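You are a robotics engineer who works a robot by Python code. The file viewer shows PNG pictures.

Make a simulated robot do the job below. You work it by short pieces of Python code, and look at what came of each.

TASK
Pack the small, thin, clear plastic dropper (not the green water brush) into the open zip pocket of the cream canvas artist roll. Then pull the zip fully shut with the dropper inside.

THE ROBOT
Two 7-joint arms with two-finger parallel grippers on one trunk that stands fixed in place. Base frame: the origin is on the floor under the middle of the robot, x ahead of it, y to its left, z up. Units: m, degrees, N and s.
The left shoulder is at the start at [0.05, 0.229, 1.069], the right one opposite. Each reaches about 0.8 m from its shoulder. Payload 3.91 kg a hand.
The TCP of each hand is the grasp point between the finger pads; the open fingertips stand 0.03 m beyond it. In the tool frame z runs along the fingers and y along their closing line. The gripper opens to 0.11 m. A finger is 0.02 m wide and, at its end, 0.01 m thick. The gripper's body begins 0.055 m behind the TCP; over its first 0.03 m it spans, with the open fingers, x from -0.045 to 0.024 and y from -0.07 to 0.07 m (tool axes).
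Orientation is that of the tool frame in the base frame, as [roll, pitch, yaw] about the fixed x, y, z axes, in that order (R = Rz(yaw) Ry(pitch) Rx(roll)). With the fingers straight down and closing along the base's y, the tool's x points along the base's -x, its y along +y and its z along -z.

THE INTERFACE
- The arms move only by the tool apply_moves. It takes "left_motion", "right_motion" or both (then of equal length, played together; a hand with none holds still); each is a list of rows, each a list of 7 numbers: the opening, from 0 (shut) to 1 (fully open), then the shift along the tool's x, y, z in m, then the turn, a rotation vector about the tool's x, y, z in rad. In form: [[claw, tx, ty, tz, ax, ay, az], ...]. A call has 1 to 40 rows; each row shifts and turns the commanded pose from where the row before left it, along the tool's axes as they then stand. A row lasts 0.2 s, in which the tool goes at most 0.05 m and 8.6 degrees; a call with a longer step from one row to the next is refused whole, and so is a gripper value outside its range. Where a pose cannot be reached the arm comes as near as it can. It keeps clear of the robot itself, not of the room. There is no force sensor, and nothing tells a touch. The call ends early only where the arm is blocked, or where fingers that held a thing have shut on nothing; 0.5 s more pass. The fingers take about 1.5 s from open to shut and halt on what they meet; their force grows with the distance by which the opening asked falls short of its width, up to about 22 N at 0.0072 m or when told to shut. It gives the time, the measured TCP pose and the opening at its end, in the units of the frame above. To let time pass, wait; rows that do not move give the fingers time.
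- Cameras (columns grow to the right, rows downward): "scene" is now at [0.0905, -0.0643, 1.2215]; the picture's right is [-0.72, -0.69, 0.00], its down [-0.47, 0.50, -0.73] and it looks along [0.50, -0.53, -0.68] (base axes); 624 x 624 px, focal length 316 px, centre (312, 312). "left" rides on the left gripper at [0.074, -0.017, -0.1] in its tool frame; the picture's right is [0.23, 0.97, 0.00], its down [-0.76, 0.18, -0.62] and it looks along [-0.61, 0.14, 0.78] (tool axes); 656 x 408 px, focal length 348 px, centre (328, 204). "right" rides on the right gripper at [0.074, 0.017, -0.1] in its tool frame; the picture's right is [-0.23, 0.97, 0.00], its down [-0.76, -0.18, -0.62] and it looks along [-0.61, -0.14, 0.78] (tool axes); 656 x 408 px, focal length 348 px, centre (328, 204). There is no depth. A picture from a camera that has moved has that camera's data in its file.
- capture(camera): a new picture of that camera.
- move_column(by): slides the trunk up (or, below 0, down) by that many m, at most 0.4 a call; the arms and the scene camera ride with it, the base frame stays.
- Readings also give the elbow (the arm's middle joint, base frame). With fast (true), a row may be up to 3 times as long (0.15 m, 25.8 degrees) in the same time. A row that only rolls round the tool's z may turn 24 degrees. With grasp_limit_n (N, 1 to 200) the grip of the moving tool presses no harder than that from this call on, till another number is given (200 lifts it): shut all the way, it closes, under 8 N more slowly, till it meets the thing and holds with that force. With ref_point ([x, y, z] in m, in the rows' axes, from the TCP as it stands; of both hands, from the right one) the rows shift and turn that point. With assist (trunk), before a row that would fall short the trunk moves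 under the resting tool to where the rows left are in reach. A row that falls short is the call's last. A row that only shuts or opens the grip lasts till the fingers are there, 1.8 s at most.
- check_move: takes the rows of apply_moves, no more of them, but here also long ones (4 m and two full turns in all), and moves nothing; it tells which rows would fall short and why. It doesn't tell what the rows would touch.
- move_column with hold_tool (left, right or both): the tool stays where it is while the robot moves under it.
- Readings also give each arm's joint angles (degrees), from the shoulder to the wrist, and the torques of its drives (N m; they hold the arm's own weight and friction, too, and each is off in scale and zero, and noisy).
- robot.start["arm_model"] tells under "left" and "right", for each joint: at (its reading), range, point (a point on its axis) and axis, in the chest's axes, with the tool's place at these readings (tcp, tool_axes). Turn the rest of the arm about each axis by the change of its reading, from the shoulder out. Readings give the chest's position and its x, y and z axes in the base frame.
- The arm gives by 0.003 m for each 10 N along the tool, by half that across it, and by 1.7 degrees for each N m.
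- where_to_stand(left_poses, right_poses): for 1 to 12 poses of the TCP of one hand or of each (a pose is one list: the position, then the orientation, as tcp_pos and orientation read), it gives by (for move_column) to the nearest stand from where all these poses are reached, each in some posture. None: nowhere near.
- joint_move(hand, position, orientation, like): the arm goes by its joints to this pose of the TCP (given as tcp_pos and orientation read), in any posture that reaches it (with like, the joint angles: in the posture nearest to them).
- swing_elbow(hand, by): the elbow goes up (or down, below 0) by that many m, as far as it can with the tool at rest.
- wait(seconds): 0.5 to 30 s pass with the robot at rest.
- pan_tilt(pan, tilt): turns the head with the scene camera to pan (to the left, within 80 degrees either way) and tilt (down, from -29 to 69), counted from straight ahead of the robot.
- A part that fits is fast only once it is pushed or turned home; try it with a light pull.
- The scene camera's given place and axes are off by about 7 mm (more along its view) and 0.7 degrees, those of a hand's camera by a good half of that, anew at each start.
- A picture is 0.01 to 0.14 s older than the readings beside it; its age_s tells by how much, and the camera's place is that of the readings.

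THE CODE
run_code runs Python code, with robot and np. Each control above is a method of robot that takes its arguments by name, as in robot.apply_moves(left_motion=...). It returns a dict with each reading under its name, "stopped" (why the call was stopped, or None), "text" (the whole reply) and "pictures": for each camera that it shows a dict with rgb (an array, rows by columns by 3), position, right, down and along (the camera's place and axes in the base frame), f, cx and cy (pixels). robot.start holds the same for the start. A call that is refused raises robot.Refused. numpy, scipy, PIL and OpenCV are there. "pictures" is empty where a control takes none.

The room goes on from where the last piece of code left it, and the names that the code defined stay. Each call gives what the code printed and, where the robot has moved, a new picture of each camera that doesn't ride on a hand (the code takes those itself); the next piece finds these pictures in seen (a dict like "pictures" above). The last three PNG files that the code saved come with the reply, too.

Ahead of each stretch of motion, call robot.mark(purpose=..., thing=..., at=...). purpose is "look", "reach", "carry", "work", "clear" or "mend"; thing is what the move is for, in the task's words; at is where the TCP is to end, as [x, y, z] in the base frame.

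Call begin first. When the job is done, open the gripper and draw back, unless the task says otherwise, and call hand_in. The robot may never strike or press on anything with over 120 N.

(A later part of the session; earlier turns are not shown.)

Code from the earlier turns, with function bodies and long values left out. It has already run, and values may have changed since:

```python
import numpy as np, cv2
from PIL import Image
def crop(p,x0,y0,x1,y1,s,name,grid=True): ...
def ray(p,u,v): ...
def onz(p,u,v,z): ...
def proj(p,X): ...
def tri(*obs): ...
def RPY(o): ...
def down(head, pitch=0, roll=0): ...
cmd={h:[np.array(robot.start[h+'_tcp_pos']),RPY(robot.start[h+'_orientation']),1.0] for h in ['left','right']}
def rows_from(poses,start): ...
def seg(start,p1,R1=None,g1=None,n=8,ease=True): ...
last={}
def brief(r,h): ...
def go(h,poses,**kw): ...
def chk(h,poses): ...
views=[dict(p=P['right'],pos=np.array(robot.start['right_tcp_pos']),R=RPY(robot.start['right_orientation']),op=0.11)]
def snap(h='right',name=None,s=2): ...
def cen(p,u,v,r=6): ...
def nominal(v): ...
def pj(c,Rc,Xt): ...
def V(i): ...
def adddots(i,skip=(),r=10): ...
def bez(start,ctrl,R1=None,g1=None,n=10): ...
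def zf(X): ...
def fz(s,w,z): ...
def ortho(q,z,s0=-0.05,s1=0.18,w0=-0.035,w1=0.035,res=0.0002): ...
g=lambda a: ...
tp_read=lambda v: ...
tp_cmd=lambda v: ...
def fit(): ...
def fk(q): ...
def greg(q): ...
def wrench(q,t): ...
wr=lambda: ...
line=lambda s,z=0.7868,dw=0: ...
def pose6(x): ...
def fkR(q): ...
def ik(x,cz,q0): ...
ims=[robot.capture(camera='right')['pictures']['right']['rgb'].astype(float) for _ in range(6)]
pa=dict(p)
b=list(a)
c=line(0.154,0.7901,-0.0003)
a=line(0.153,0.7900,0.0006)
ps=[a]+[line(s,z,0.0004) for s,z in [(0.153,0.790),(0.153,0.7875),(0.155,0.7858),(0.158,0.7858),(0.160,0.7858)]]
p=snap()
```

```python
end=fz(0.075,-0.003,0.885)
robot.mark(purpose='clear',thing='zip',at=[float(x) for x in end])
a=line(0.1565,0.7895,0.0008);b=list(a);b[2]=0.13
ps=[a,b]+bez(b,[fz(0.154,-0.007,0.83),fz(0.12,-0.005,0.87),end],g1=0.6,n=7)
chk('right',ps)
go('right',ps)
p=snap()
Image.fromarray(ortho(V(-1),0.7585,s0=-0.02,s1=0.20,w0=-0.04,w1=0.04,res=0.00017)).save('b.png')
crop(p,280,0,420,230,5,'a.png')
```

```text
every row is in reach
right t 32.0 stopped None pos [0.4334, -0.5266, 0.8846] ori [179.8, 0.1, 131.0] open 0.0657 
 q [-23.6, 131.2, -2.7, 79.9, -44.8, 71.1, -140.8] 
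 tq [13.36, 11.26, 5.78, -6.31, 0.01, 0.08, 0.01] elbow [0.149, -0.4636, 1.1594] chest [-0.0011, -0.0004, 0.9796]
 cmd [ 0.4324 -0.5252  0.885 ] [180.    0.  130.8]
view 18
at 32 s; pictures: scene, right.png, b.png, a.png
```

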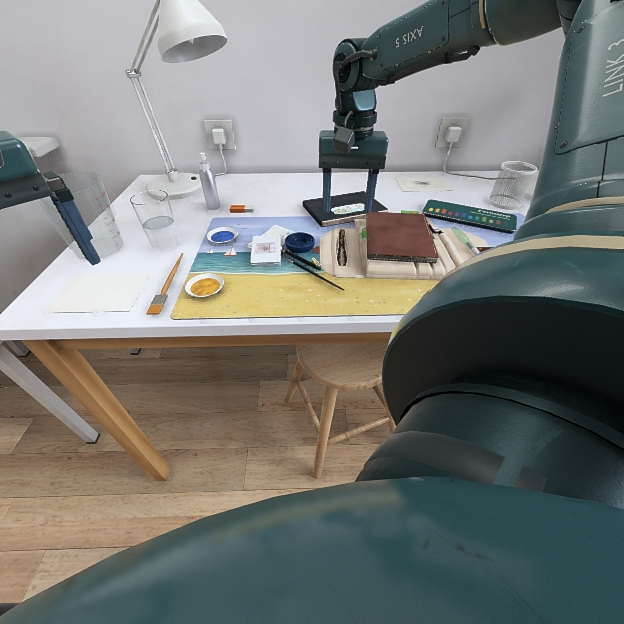

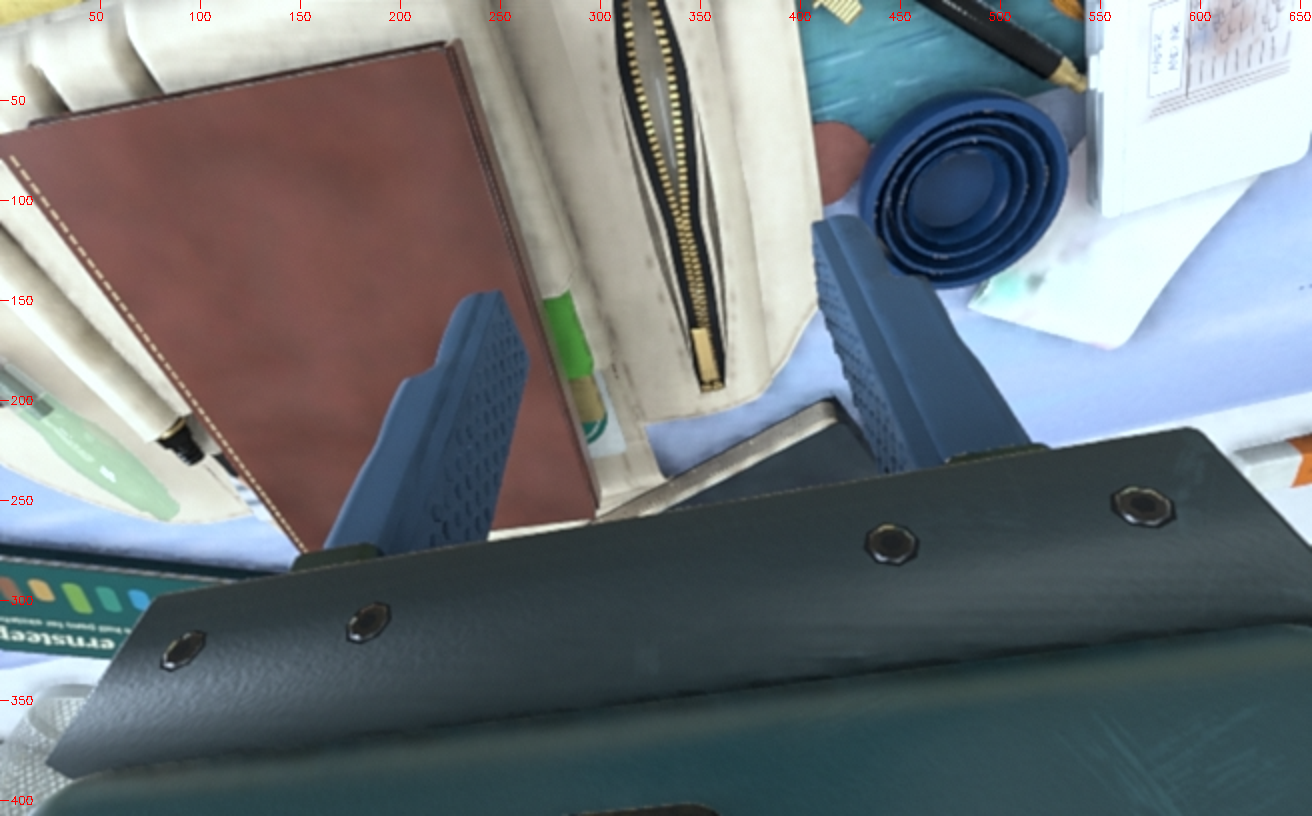

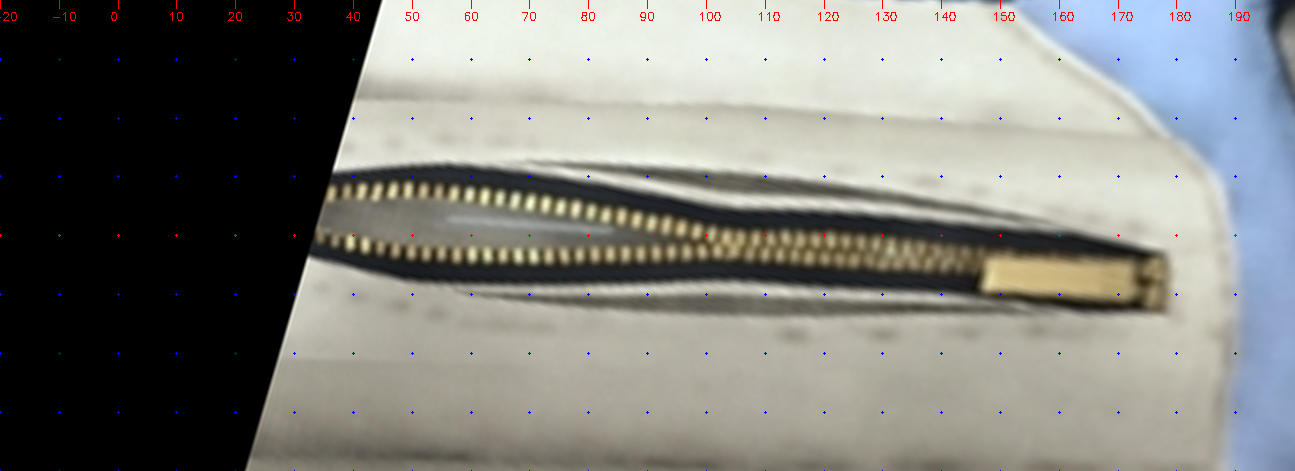

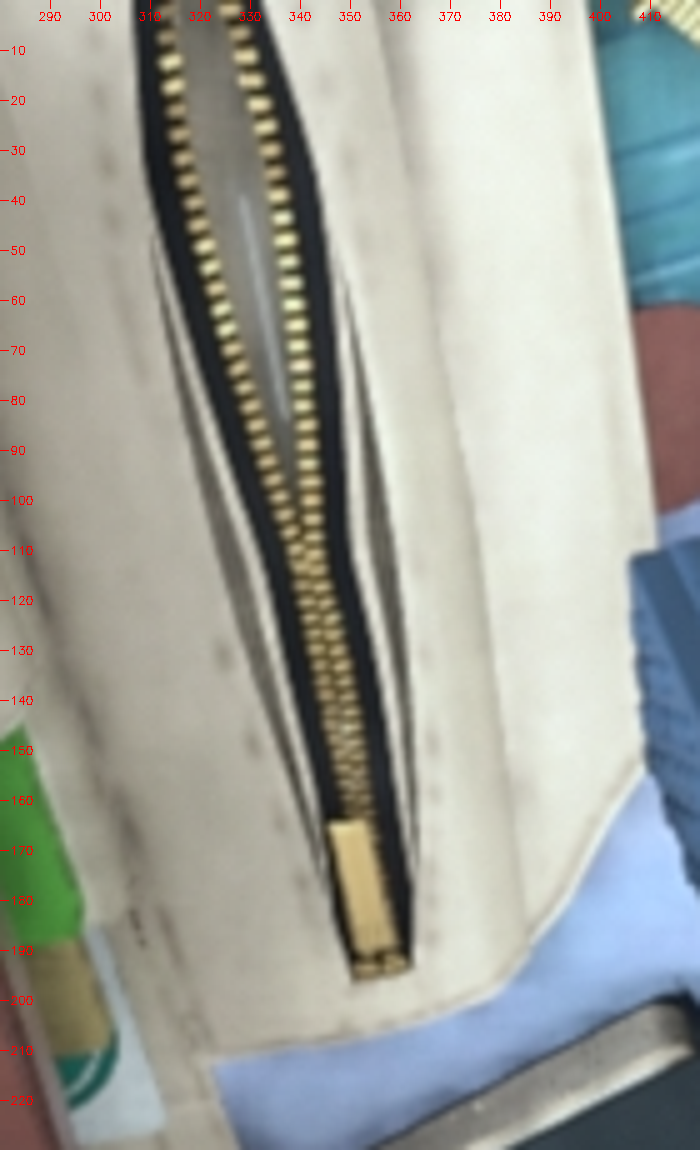

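Request:
hand_in()

```text
Handed in.
```

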